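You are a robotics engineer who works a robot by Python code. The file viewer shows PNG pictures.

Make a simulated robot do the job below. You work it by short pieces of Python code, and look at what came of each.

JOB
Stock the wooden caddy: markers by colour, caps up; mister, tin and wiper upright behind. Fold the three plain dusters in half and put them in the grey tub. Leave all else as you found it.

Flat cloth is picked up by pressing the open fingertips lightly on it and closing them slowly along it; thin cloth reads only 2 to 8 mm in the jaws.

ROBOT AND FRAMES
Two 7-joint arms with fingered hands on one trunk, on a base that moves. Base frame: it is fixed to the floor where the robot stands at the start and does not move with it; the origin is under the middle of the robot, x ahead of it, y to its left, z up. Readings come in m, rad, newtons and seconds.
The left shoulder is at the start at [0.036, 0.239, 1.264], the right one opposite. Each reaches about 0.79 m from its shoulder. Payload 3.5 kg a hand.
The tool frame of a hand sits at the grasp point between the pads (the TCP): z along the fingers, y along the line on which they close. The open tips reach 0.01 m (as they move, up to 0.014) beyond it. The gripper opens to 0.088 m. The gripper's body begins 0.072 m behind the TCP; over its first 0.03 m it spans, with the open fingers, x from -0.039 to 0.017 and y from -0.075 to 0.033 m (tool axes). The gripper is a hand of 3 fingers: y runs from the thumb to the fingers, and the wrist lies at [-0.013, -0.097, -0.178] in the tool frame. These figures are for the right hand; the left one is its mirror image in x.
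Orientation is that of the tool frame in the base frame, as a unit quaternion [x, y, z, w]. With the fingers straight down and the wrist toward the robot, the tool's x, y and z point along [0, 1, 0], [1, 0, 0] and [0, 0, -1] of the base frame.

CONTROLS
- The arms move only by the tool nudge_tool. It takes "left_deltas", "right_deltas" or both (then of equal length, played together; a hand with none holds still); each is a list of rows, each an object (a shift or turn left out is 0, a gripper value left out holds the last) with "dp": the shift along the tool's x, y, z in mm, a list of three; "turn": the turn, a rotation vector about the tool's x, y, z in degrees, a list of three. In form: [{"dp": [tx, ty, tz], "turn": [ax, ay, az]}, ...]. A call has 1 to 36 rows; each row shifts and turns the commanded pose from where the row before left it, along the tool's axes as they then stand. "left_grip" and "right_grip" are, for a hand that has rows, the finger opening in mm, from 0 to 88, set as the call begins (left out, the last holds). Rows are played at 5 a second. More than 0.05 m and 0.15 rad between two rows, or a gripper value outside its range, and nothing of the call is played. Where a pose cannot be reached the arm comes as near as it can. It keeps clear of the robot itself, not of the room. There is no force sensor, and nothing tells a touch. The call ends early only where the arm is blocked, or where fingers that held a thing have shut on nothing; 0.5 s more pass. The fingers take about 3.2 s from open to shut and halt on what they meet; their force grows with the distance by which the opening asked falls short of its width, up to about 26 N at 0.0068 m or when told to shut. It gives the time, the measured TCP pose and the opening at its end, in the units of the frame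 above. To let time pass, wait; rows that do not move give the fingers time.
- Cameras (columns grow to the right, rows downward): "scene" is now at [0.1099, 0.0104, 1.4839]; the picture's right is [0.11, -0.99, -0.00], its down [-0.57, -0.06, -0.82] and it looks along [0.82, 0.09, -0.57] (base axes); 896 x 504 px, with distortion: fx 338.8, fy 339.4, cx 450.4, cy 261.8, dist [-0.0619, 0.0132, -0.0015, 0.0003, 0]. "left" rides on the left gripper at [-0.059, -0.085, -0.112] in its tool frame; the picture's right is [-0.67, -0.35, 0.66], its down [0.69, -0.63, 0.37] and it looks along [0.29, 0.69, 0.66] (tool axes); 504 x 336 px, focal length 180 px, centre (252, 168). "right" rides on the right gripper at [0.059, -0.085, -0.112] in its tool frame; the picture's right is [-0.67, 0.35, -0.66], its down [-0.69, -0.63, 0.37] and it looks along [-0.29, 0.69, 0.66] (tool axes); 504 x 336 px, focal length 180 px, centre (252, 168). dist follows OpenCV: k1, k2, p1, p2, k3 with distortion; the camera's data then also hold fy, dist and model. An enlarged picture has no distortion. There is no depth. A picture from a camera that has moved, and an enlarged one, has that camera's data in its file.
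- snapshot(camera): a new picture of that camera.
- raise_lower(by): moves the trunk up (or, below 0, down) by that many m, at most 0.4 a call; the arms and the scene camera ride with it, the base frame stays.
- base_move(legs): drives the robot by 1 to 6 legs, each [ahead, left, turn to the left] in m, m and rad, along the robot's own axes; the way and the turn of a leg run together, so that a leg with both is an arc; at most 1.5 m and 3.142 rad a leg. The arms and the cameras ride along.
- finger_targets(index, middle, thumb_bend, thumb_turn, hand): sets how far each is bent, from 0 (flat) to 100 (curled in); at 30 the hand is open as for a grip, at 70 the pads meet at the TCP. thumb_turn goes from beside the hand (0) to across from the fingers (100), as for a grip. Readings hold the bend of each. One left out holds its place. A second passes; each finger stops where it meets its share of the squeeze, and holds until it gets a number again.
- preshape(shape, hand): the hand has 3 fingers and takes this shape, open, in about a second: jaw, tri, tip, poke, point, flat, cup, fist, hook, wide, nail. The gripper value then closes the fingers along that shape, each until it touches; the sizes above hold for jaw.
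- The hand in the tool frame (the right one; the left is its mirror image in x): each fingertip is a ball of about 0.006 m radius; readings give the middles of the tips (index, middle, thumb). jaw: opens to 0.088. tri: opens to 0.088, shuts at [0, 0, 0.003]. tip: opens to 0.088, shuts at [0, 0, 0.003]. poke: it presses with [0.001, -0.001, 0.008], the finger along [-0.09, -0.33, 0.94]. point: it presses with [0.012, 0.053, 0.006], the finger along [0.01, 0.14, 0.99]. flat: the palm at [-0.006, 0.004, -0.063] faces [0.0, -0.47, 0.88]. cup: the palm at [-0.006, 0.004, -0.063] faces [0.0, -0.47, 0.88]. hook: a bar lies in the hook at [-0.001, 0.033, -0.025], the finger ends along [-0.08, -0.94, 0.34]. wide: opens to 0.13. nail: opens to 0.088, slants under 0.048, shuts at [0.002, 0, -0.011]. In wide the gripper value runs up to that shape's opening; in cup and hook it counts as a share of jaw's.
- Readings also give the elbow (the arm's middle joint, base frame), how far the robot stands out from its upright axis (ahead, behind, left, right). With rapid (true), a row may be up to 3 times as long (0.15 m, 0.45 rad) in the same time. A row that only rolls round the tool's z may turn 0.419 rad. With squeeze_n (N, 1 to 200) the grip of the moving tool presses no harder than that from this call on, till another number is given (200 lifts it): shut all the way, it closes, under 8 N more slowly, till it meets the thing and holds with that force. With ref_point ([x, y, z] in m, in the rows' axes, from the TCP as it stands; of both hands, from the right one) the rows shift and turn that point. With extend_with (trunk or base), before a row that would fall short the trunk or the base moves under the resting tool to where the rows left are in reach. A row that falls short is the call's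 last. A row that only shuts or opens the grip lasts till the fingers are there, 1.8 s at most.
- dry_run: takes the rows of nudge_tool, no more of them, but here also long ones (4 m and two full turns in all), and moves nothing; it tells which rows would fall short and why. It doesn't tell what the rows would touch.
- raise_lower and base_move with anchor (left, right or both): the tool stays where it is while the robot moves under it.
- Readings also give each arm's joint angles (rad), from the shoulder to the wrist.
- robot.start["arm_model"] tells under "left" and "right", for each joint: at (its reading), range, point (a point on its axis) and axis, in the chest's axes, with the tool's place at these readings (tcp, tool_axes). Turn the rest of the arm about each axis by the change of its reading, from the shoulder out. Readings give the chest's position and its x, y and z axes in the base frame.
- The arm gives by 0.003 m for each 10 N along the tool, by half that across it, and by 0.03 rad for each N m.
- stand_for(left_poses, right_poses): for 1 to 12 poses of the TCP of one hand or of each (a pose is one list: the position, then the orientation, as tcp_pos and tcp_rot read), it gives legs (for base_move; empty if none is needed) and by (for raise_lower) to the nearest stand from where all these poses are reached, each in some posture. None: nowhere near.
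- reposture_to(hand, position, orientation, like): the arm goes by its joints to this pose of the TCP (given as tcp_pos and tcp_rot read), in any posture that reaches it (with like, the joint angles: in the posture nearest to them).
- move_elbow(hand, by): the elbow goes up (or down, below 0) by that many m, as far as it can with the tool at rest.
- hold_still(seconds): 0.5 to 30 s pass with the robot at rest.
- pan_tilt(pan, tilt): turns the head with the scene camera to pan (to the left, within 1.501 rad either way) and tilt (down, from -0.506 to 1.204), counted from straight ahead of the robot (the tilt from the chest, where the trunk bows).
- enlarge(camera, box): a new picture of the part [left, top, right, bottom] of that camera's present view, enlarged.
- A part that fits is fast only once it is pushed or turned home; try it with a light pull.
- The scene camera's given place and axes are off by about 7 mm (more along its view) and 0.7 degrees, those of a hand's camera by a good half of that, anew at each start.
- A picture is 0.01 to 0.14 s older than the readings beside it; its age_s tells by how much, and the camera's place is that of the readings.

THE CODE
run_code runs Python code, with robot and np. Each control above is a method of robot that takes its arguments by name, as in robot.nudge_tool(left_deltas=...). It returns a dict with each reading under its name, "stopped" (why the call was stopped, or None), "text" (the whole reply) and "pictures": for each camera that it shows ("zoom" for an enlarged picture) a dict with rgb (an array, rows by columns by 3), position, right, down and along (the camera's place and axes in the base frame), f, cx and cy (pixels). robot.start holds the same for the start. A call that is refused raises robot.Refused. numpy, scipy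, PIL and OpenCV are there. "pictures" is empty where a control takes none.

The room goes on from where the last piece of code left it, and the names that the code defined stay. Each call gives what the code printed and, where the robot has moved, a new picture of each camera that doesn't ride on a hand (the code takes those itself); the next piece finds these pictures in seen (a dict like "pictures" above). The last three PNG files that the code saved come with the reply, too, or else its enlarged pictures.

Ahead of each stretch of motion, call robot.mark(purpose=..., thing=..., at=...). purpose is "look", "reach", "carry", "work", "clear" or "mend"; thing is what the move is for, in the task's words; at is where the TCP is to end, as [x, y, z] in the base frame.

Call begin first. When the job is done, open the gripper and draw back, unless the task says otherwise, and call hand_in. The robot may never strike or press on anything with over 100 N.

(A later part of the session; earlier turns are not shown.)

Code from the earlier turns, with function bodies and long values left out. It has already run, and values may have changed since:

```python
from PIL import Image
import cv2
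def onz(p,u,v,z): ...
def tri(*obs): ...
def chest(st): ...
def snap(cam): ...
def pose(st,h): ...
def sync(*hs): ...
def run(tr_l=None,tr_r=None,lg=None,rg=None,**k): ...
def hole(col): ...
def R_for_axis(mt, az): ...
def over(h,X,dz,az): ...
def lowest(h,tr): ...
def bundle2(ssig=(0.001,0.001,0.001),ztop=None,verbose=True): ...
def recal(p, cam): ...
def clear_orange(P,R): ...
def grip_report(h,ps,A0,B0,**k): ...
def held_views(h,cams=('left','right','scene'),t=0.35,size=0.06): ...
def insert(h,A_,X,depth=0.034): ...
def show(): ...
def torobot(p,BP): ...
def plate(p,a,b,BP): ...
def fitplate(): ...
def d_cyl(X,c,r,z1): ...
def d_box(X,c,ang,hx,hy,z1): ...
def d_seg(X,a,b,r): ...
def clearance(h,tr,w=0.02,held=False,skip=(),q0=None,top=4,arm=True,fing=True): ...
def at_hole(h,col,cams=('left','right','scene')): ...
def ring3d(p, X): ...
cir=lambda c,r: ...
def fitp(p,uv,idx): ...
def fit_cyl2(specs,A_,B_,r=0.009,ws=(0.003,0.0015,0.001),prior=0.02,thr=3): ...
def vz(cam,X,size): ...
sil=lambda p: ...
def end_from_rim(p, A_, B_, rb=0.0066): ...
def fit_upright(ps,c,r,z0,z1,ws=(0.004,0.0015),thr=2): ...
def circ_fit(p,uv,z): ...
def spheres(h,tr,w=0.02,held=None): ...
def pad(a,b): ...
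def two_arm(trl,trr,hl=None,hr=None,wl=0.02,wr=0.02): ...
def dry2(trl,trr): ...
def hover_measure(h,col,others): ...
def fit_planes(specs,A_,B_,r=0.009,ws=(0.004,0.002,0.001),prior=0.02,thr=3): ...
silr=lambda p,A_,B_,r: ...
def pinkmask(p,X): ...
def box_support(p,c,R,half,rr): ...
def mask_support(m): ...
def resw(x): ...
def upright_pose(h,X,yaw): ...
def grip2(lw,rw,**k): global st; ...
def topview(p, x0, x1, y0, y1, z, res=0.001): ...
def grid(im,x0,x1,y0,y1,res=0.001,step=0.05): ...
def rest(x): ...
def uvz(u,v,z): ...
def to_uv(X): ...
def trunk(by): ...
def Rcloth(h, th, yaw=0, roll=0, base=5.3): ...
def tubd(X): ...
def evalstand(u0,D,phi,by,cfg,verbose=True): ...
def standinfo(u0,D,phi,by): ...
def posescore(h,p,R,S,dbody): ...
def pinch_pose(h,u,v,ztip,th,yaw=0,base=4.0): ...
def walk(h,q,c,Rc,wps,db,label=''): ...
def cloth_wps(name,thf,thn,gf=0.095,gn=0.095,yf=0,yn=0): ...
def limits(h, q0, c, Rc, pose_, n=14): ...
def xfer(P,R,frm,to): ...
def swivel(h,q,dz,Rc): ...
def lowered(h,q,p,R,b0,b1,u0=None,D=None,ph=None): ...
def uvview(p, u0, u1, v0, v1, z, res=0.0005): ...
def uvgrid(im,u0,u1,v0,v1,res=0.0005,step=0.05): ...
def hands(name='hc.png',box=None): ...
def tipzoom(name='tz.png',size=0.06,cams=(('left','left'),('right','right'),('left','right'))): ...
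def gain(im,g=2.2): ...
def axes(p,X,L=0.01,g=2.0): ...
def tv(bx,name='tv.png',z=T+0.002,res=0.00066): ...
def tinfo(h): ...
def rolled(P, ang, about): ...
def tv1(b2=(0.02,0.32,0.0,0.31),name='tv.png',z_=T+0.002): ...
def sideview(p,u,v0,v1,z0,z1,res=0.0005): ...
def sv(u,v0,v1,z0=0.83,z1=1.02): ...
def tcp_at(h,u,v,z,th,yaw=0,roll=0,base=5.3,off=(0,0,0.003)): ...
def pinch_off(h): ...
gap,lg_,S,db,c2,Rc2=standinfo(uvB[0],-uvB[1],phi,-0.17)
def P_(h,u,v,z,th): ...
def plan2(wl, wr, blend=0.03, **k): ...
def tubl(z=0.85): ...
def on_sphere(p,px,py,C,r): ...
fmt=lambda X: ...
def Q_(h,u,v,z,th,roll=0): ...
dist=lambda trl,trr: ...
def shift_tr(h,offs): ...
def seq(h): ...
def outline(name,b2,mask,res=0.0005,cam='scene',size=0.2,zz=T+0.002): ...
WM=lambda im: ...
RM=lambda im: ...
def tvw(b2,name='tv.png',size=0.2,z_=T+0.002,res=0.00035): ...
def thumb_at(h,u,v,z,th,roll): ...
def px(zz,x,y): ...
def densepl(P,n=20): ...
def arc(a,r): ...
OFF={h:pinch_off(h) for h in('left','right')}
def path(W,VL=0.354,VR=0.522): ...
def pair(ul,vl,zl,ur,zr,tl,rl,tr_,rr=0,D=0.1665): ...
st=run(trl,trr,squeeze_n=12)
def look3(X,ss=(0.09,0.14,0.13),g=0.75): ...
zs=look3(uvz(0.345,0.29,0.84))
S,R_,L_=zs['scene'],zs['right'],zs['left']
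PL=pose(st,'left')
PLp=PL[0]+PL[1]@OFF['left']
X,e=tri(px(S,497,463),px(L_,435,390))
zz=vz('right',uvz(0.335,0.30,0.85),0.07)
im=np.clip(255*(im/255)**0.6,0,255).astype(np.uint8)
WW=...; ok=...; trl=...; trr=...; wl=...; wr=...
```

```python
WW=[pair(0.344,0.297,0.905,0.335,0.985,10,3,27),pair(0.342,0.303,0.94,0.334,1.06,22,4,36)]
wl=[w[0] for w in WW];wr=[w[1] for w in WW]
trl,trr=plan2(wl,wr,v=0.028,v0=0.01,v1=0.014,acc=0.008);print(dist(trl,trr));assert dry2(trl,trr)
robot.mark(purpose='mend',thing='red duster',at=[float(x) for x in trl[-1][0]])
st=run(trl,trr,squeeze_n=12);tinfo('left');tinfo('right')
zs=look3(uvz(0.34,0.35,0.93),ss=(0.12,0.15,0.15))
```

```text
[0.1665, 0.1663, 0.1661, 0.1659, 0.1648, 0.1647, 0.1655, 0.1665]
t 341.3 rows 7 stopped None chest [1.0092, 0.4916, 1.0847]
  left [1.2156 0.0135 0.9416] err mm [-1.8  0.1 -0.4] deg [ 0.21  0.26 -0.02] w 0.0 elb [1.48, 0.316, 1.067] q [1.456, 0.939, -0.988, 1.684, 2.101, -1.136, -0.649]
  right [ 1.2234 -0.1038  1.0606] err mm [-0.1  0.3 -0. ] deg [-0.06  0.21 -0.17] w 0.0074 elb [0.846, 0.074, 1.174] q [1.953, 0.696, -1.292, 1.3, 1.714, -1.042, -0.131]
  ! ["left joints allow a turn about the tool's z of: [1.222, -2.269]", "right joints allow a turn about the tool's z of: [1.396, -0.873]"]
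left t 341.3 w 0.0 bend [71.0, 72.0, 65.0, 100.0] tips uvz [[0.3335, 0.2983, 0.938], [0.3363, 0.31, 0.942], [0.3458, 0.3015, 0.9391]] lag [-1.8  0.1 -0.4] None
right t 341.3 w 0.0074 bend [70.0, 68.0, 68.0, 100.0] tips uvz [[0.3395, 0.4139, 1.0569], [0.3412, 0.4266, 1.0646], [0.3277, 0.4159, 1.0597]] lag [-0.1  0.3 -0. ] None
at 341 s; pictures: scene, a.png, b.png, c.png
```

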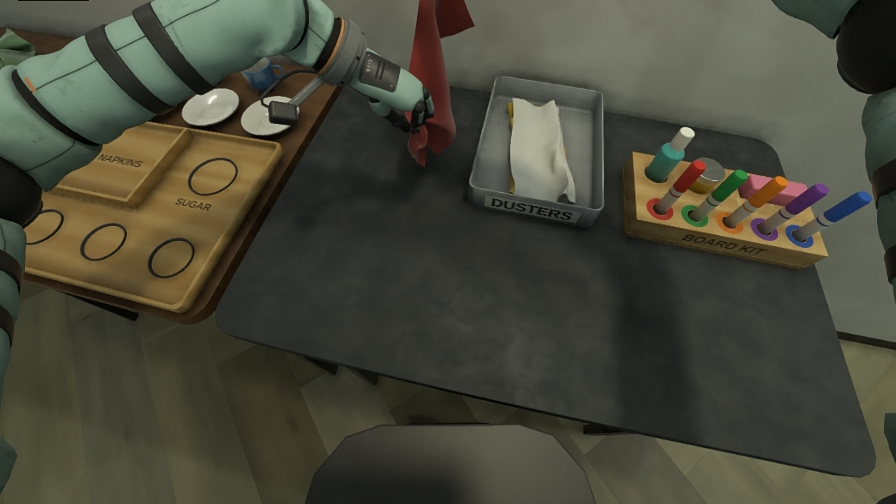

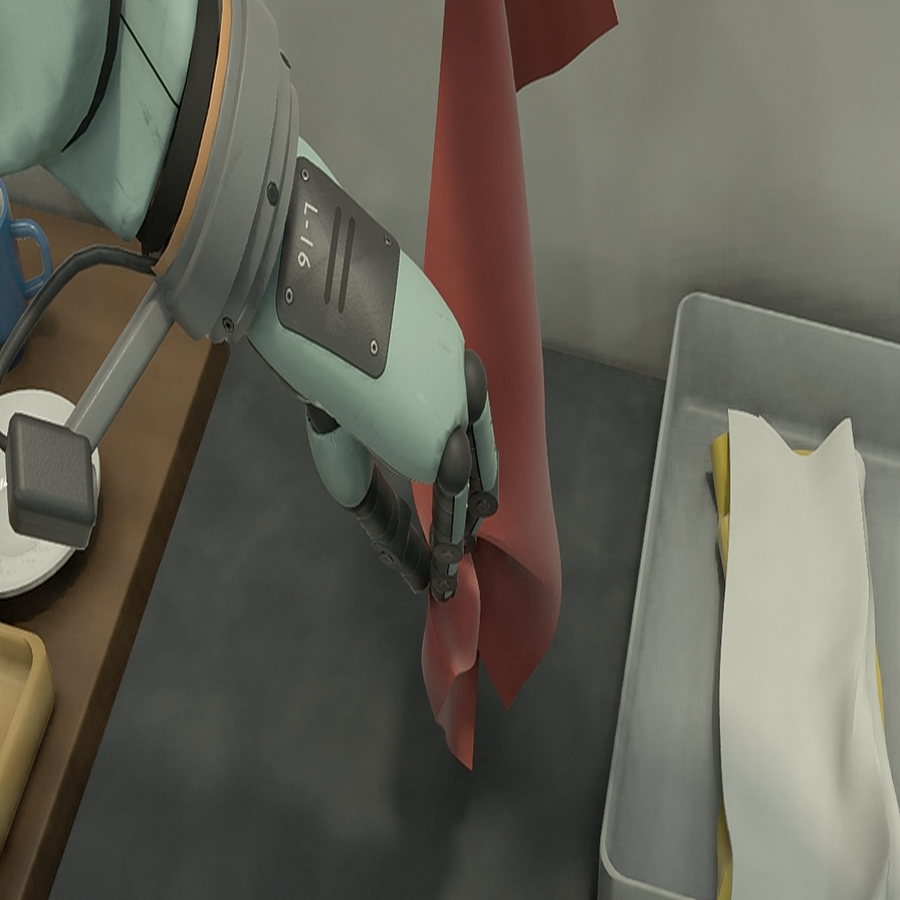

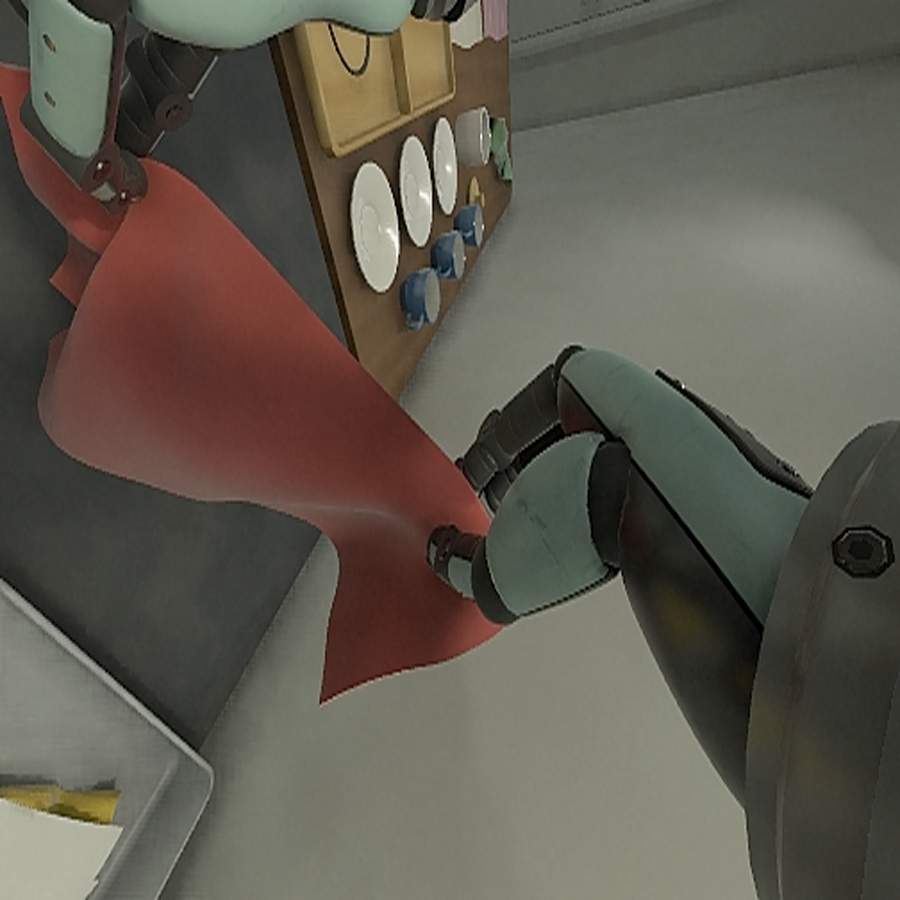

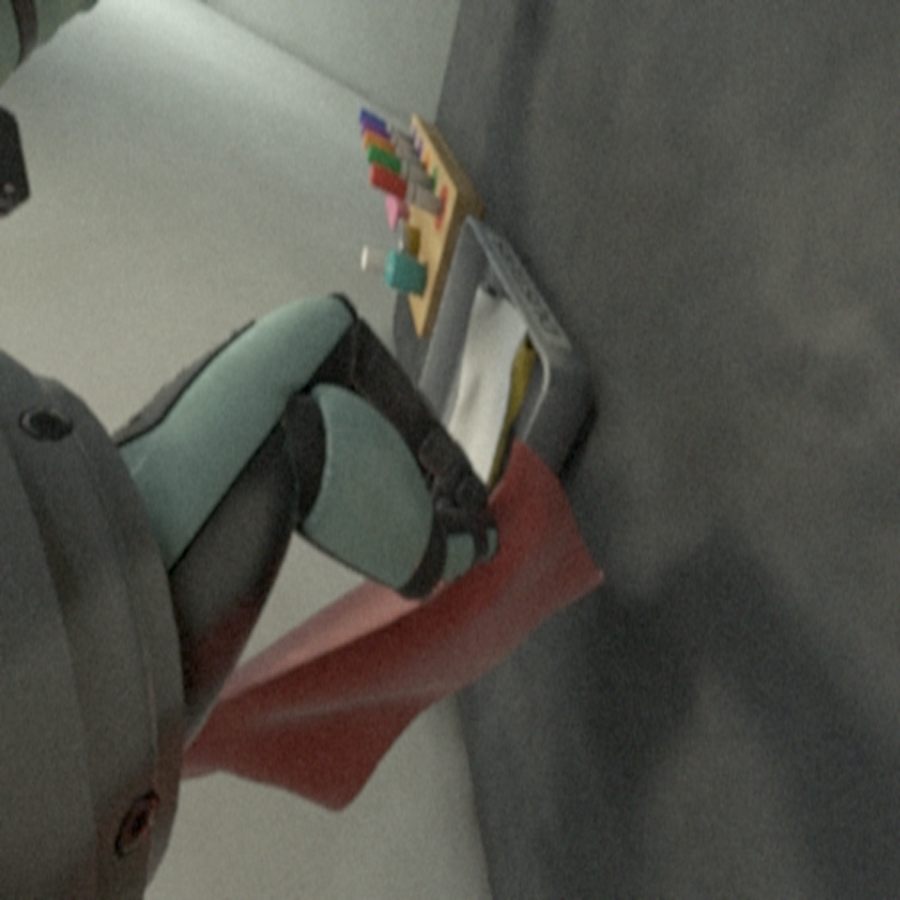

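```python
S,R_,L_=zs['scene'],zs['right'],zs['left']
PL=pose(st,'left');PLp=PL[0]+PL[1]@OFF['left'];print('pinch',fmt(PLp))
PR=pose(st,'right');PRp=PR[0]+PR[1]@OFF['right'];d=(PRp-PLp)/np.linalg.norm(PRp-PLp)
def rep(nm,X,e): 
    r=X-PLp;a=r@d;print(nm,fmt(X),e.round(4),'along %.3f perp %.3f dist %.3f'%(a,np.linalg.norm(r-a*d),np.linalg.norm(r)))
rep('+u',*tri(px(S,472,770),px(R_,50,283),px(L_,603,577)))
rep('-u',*tri(px(S,507,708),px(R_,52,337)))
rep('-u far',*tri(px(S,618,22),px(R_,321,704)))
rep('bulge',*tri(px(S,562,600),px(R_,40,410)))
zz=vz('scene',uvz(0.335,0.32,0.90),0.05);im=np.asarray(zz['rgb']).astype(np.float32);im=np.clip(255*(im/255)**0.5,0,255).astype(np.uint8)
Image.fromarray(cv2.resize(im,(1000,1000),interpolation=cv2.INTER_CUBIC)).save('a.png')
zz=vz('right',uvz(0.335,0.32,0.91),0.06);im=np.asarray(zz['rgb']).astype(np.float32);im=np.clip(255*(im/255)**0.6,0,255).astype(np.uint8)
Image.fromarray(cv2.resize(im,(900,900),interpolation=cv2.INTER_CUBIC)).save('b.png')
```

```text
pinch [0.34  0.303 0.94 ]
+u [0.335 0.336 0.828] [0.0002 0.0009 0.001 ] along -0.057 perp 0.101 dist 0.116
-u [0.317 0.348 0.848] [0.0007 0.0007] along -0.034 perp 0.099 dist 0.105
-u far [0.287 0.476 0.99 ] [0.0003 0.0003] along 0.158 perp 0.102 dist 0.188
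bulge [0.289 0.357 0.889] [0.0017 0.0017] along 0.003 perp 0.090 dist 0.090
at 341 s; pictures: a.png, b.png
```

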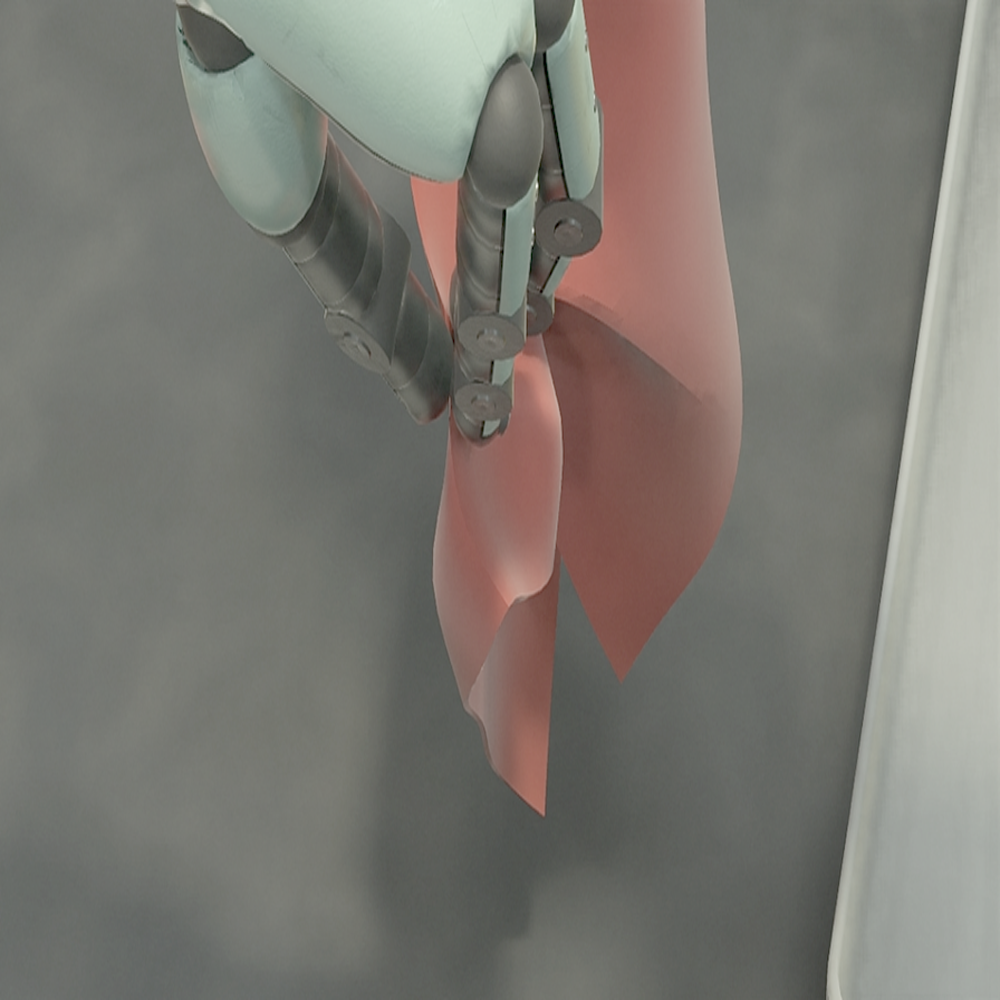

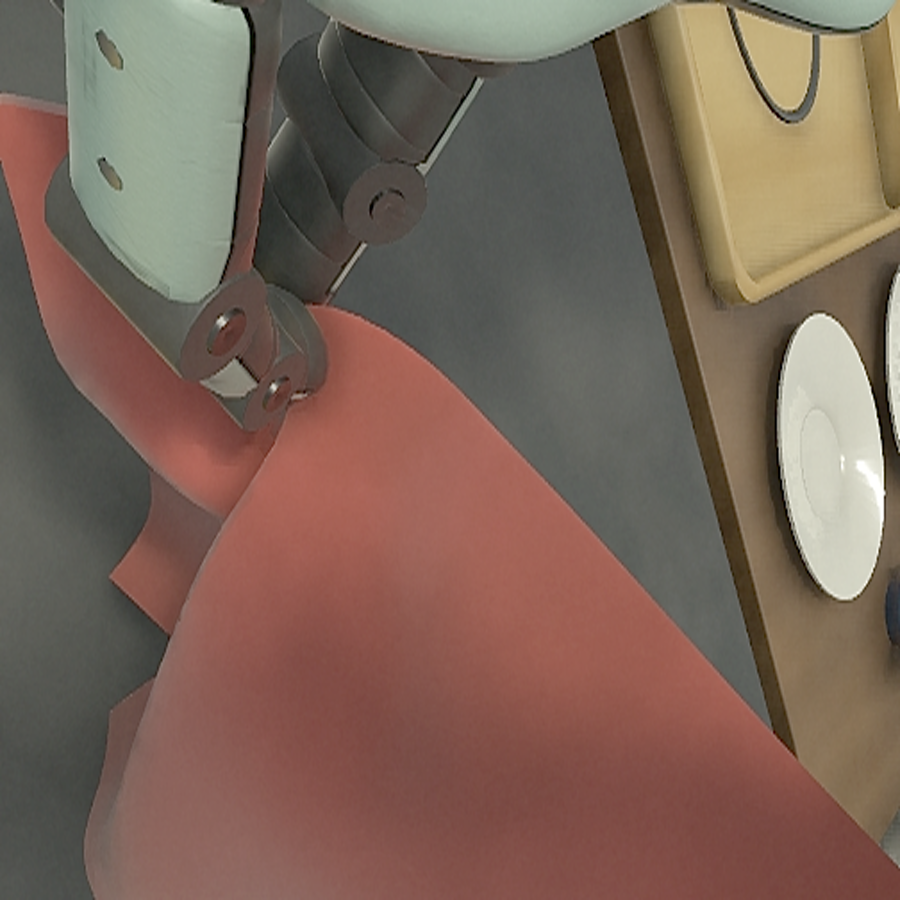

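```python
WW=[pair(0.337,0.335,0.93,0.326,1.01,14,3,33),pair(0.33,0.358,0.922,0.318,0.955,6,2,30)]
wl=[w[0] for w in WW];wr=[w[1] for w in WW]
trl,trr=plan2(wl,wr,v=0.026,v0=0.01,v1=0.01,acc=0.008);print(dist(trl,trr));ok=dry2(trl,trr)
clearance('left',trl,0);clearance('right',trr,0);two_arm(trl,trr,wl=0,wr=0)
for h,w in(('left',wl),('right',wr)): walk(h,np.array(st[h+'_joint angles']),*chest(st),w,db)
assert ok
robot.mark(purpose='carry',thing='red duster',at=[float(x) for x in trl[-1][0]])
st=run(trl,trr,squeeze_n=12);tinfo('left');tinfo('right')
zs=look3(uvz(0.32,0.42,0.88),ss=(0.11,0.16,0.16),g=0.65)
```

```text
[0.1665, 0.1657, 0.1648, 0.1647, 0.1656, 0.165, 0.1647, 0.1656, 0.1665]
left rows 8 ikerr 0.000 marg 0.43 [('tub', 90, 'itip', 8), ('table', 115, 'itip', 8), ('tray', 145, 'elbow', 0), ('wall', 195, 'wrist', 8)]
right rows 8 ikerr 0.000 marg 0.36 [('wall', 68, 'mtip', 8), ('tub', 111, 'ttip', 8), ('table', 144, 'itip', 8), ('m_red', 151, 'elbow', 6)]
arm-arm mm 71 row 8 of 8
 l 0.59/1.4/b142/tub93 | 0.43/1.0/b150/tub83
 r 0.95/0.9/b133/wall108 | 0.72/0.4/b153/wall67
t 343.7 rows 8 stopped None chest [1.0091, 0.4909, 1.0846]
  left [ 1.2083 -0.0431  0.923 ] err mm [-2.3 -0.1 -1.6] deg [ 0.17 -0.02 -0.29] w 0.0 elb [1.399, 0.248, 1.075] q [1.616, 0.625, -1.065, 1.052, 2.423, -1.513, -0.709]
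  right [ 1.2185 -0.2101  0.9555] err mm [ 1.5 -2.2 -0.2] deg [-0.04  0.05 -0.11] w 0.0074 elb [0.939, 0.092, 1.103] q [1.798, 0.319, -1.073, 0.393, 1.96, -1.04, -0.908]
  ! ["left joints allow a turn about the tool's z of: [0.524, -3.142]", "right joints allow a turn about the tool's z of: [0.349, 0.0]"]
left t 343.7 w 0.0 bend [71.0, 72.0, 65.0, 100.0] tips uvz [[0.3212, 0.3531, 0.9198], [0.3236, 0.3655, 0.9205], [0.3334, 0.3567, 0.9205]] lag [-2.3 -0.1 -1.6] None
right t 343.7 w 0.0074 bend [70.0, 68.0, 74.0, 100.0] tips uvz [[0.3248, 0.5189, 0.9522], [0.3265, 0.5323, 0.9585], [0.314, 0.5218, 0.9549]] lag [ 1.5 -2.2 -0.2] None
at 344 s; pictures: scene, a.png, b.png, c.png
```

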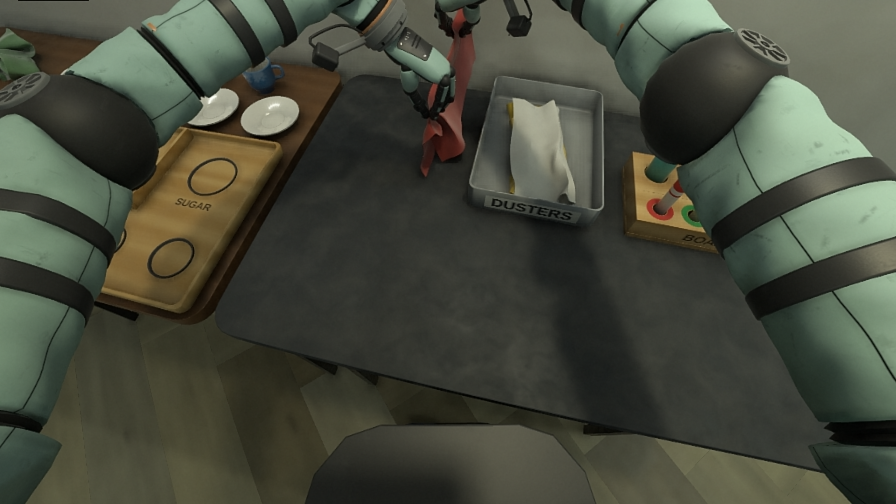

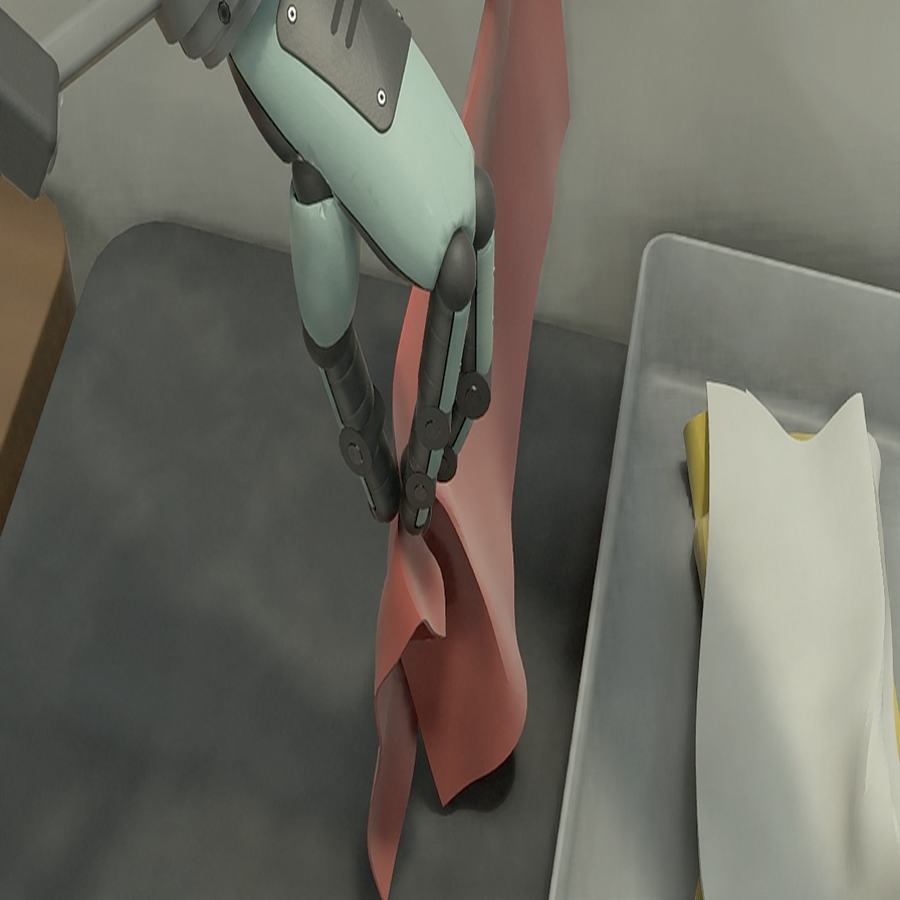

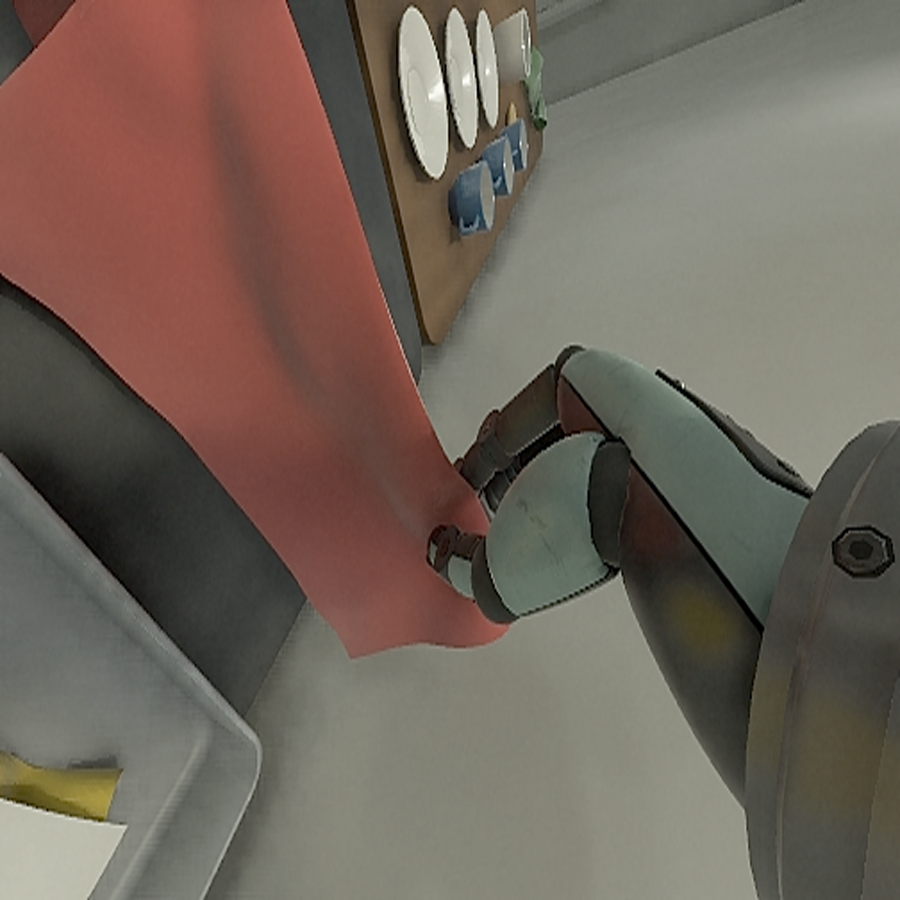

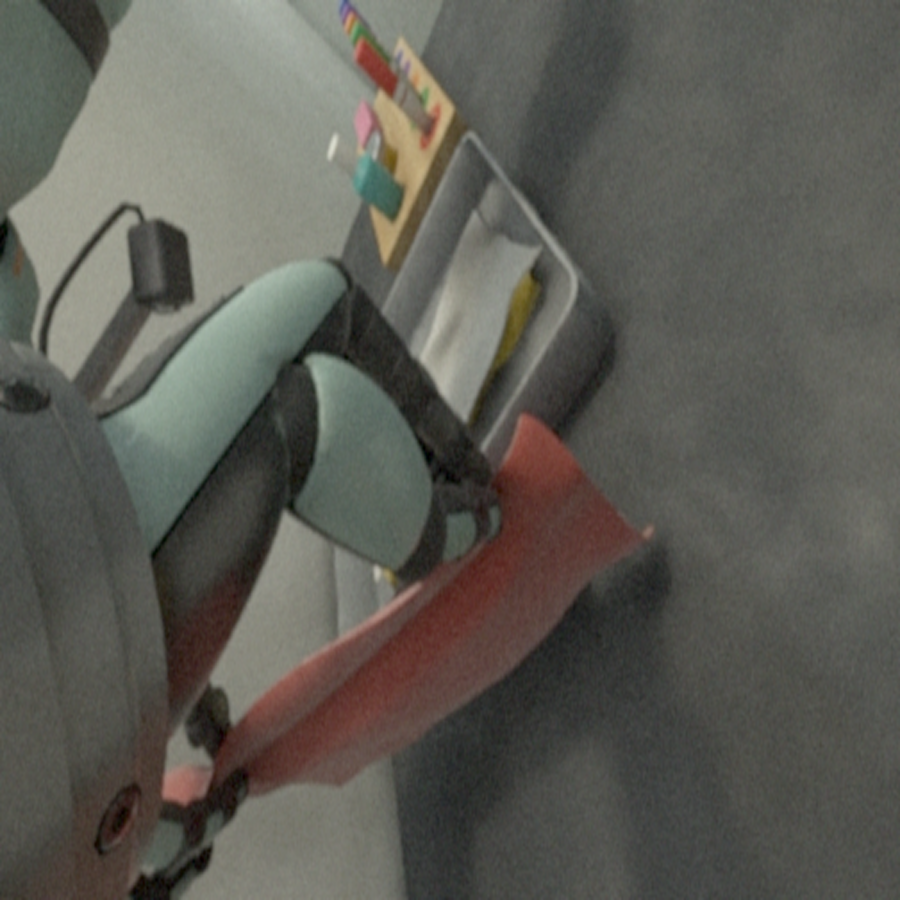

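```python
S=zs['scene']
PL=pose(st,'left');PLp=PL[0]+PL[1]@pinch_off('left');PR=pose(st,'right');PRp=PR[0]+PR[1]@pinch_off('right');print(fmt(PLp),fmt(PRp),np.linalg.norm(PRp-PLp),pinch_off('right'),st['right_fingertips'])
for nm,a,r in(('-u',(445,806),0.105),('+u',(386,903),0.116),('bulge',(524,730),0.10)):
    print(nm,[fmt(x) for x in on_sphere(*px(S,*a),PLp,r)])
zs=look3(uvz(0.315,0.52,0.90),ss=(0.07,0.16,0.10),g=0.65)
Image.fromarray(cv2.resize(np.asarray(snap('right')['rgb']).astype(np.uint8),(1008,672),interpolation=cv2.INTER_CUBIC)).save('b.png')
```

```text
[0.328 0.358 0.92 ] [0.32  0.524 0.955] 0.16952946196800597 [-0.0011  0.0032  0.001 ] [[0.0046, 0.0082, 0.0012], [-0.0102, 0.0099, 0.0024], [0.0007, -0.0026, 0.0003]]
-u [array([0.286, 0.262, 0.925]), array([0.312, 0.365, 0.817])]
+u [array([0.305, 0.245, 0.91 ]), array([0.333, 0.334, 0.807])]
bulge [array([0.262, 0.283, 0.93 ]), array([0.277, 0.38 , 0.837])]
at 344 s; pictures: a.png, c.png, b.png
```

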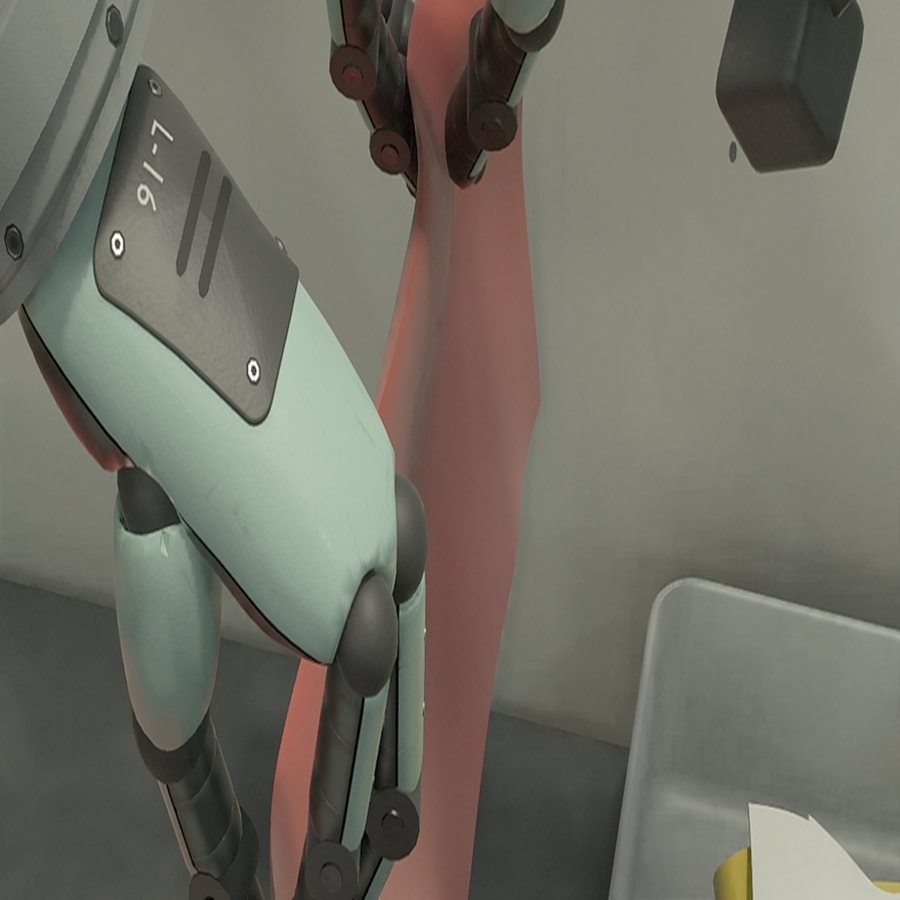

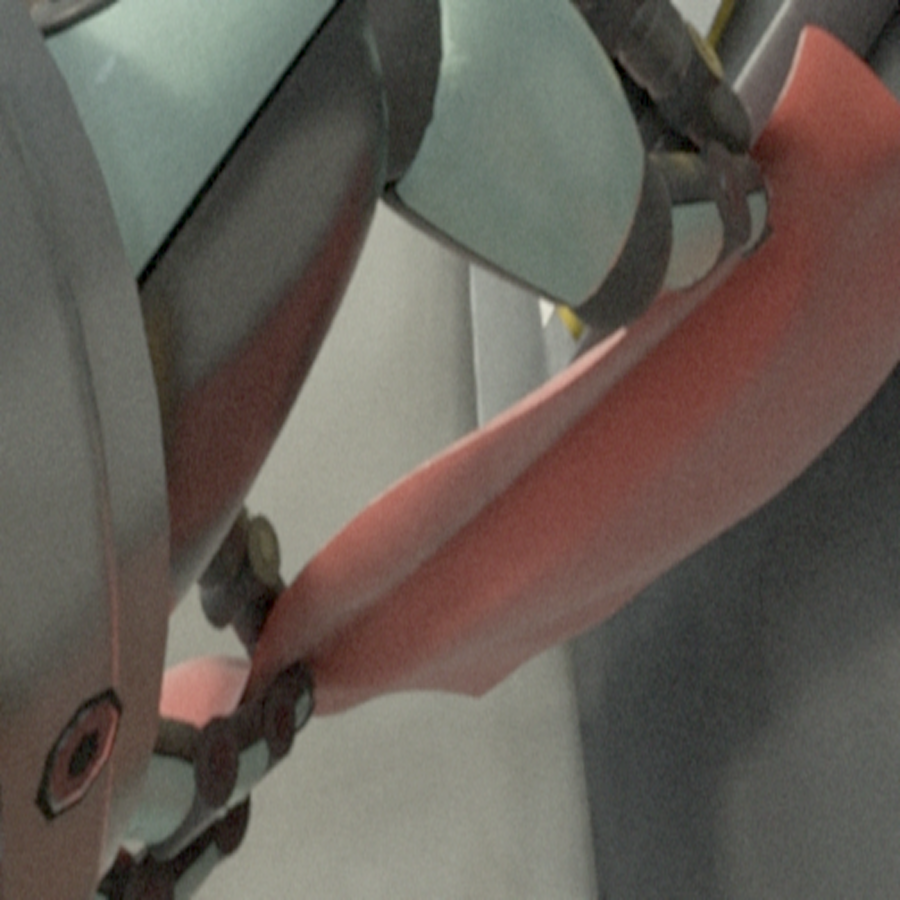

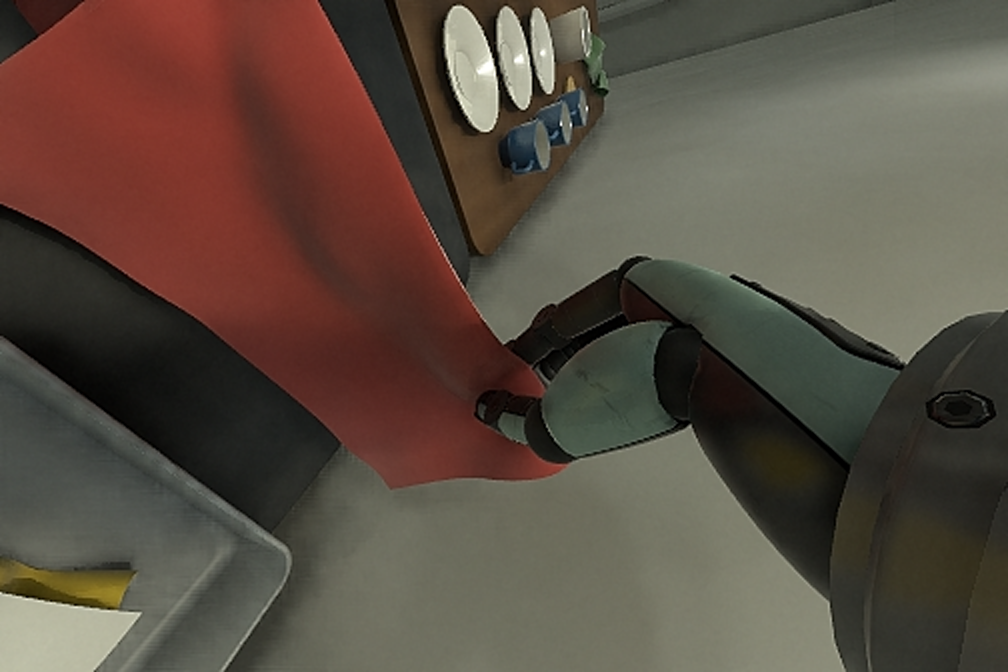

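```python
OFF={h:pinch_off(h) for h in('left','right')}
WW=[pair(0.312,0.357,0.916,0.314,0.908,5,2,30),pair(0.268,0.356,0.898,0.272,0.889,4,1,27),pair(0.222,0.356,0.879,0.228,0.879,4,1,25),pair(0.195,0.356,0.868,0.202,0.869,5,2,24),pair(0.16,0.356,0.854,0.170,0.856,6,4,22),pair(0.112,0.356,0.841,0.130,0.843,8,7,20)]
wl=[w[0] for w in WW];wr=[w[1] for w in WW]
trl,trr=plan2(wl,wr,v=0.022,v0=0.008,v1=0.006,acc=0.007);print(dist(trl,trr));ok=dry2(trl,trr)
clearance('left',trl,0);clearance('right',trr,0,top=5);two_arm(trl,trr,wl=0,wr=0)
trl,trr=plan2(wl[:4],wr[:4],v=0.022,v0=0.008,v1=0.012,acc=0.007)
assert ok and dry2(trl,trr)
robot.mark(purpose='carry',thing='red duster',at=[float(x) for x in wl[-1][0]])
st=run(trl,trr,squeeze_n=12);tinfo('left');tinfo('right')
zs=look3(uvz(0.23,0.42,0.85),ss=(0.11,0.16,0.16),g=0.7)
```

```text
[0.167, 0.1662, 0.1654, 0.1658, 0.1665, 0.1665, 0.1665, 0.1664, 0.1665, 0.1665, 0.1665, 0.1665, 0.1665, 0.1665, 0.1665, 0.1665]
left rows 15 ikerr 0.000 marg 0.44 [('tub', 32, 'ttip', 7), ('table', 34, 'ttip', 15), ('caddy', 81, 'mPIP', 15), ('mister', 96, 'mPIP', 15)]
right rows 15 ikerr 0.000 marg 0.37 [('tub', 23, 'itip', 7), ('table', 33, 'itip', 15), ('m_red', 35, 'fore', 15), ('mister', 44, 'fore', 15), ('m_green', 46, 'fore', 15)]
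arm-arm mm 48 row 4 of 15
t 347.2 rows 10 stopped None chest [1.0082, 0.491, 1.0851]
  left [ 1.0746 -0.0525  0.8691] err mm [-1.2  1.  -1.6] deg [ 0.23 -0.14 -0.11] w 0.0 elb [1.312, 0.217, 1.052] q [1.641, 0.312, -1.148, 0.915, 2.255, -1.306, -0.67]
  right [ 1.1009 -0.2198  0.8697] err mm [-0.1 -0.1  0.2] deg [-0.2  0.1 -0.1] w 0.0074 elb [0.822, 0.065, 1.051] q [1.525, 0.651, -1.075, 0.801, 2.009, -1.023, -0.906]
  ! ["left joints allow a turn about the tool's z of: [0.349, -2.443]", "right joints allow a turn about the tool's z of: [0.349, -0.175]"]
left t 347.2 w 0.0 bend [71.0, 72.0, 65.0, 100.0] tips uvz [[0.1872, 0.35, 0.8659], [0.1897, 0.3624, 0.8664], [0.1994, 0.3537, 0.8666]] lag [-1.2  1.  -1.6] None
right t 347.2 w 0.0074 bend [70.0, 68.0, 74.0, 100.0] tips uvz [[0.2068, 0.5174, 0.8667], [0.2085, 0.5314, 0.8717], [0.196, 0.5206, 0.8691]] lag [-0.1 -0.1  0.2] None
at 347 s; pictures: scene, a.png, b.png, c.png
```

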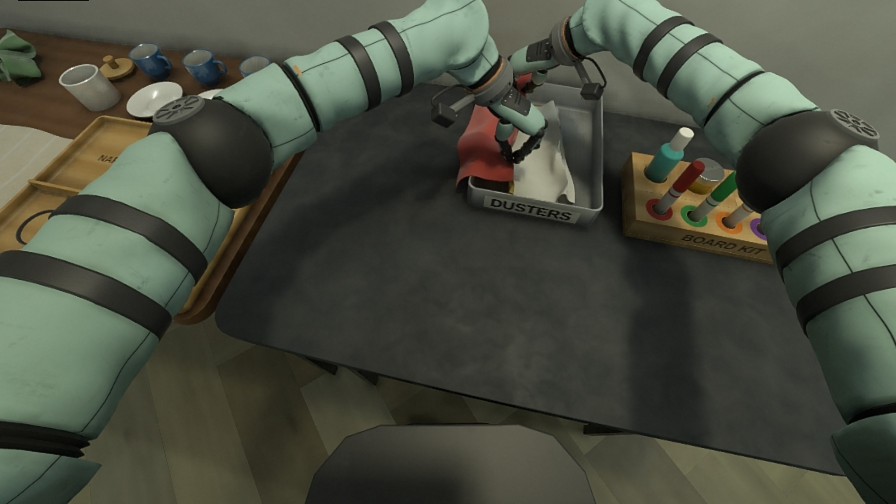

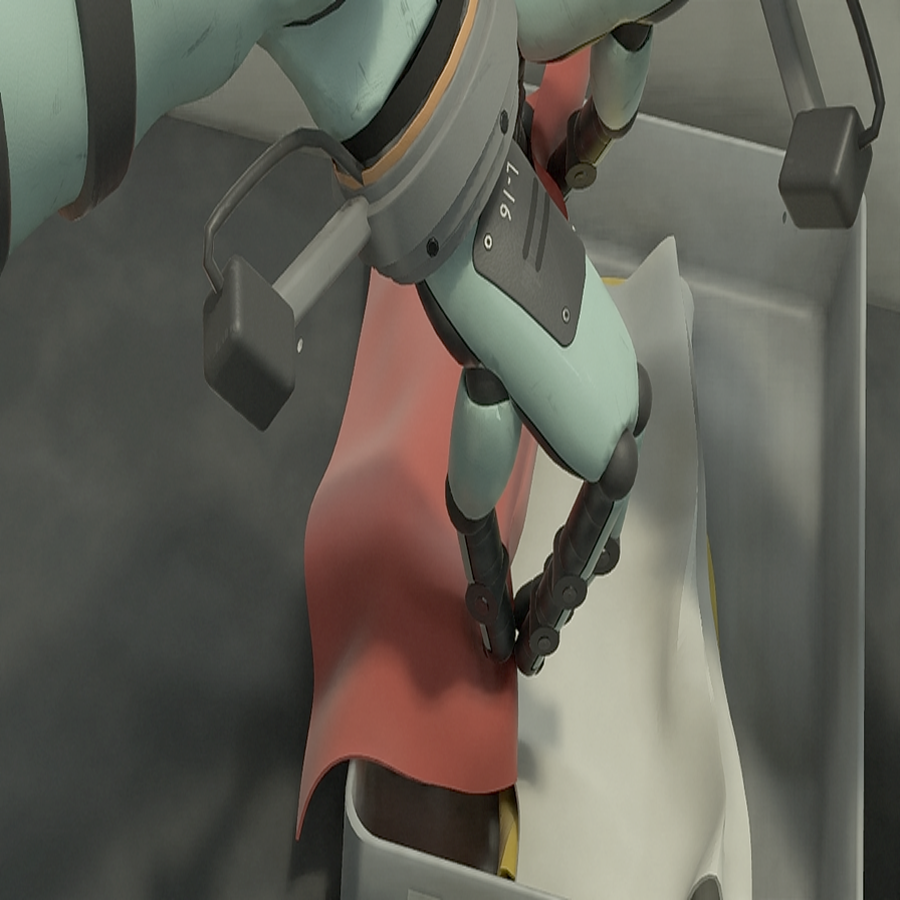

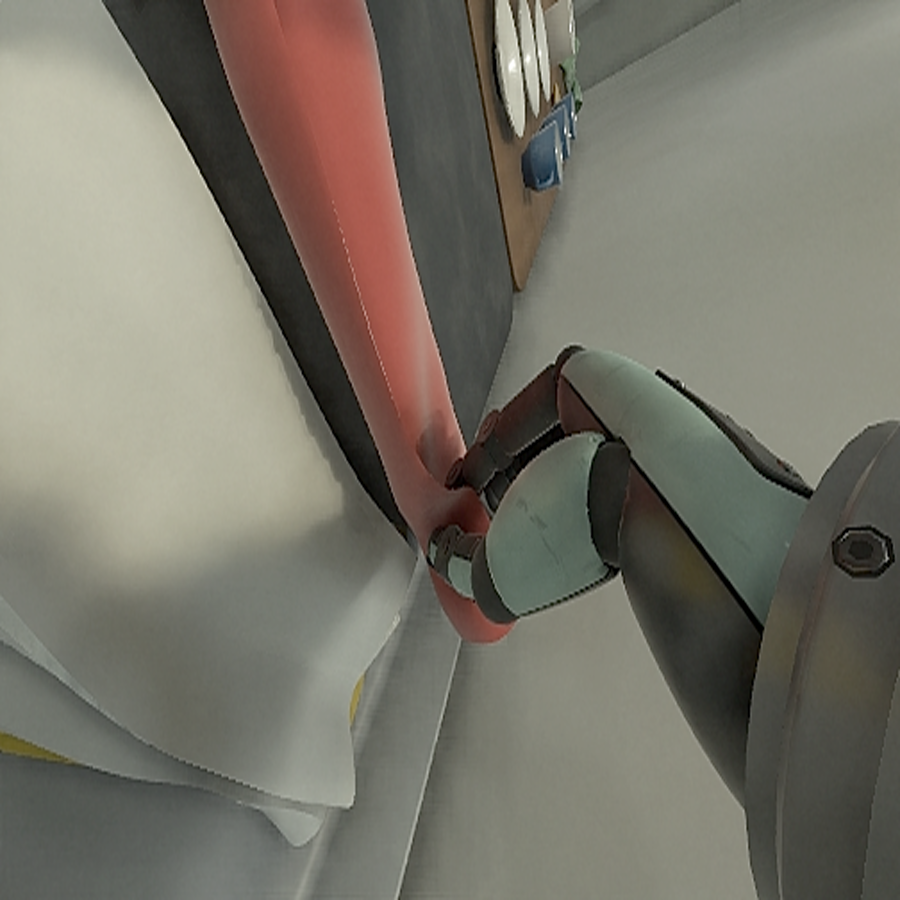

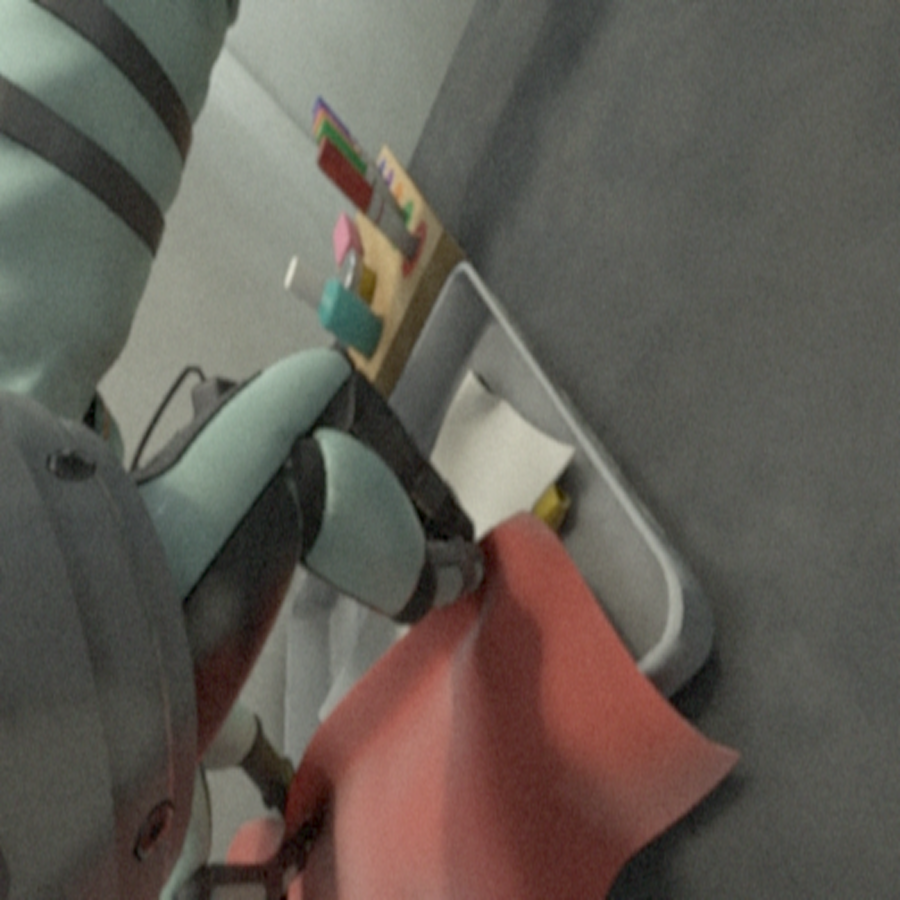

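```python
def look1(cam,X,s,nm,g=0.65,n=900):
    zz=vz(cam,X,s);im=np.asarray(zz['rgb']).astype(np.float32);im=np.clip(255*(im/255)**g,0,255).astype(np.uint8)
    Image.fromarray(cv2.resize(im,(n,n),interpolation=cv2.INTER_CUBIC)).save(nm);return zz
S=look1('scene',uvz(0.225,0.345,0.85),0.05,'a.png');R_=look1('right',uvz(0.2,0.35,0.855),0.06,'b.png');L_=look1('left',uvz(0.23,0.36,0.85),0.07,'c.png')
```

```text
at 347 s; pictures: a.png, b.png, c.png
```

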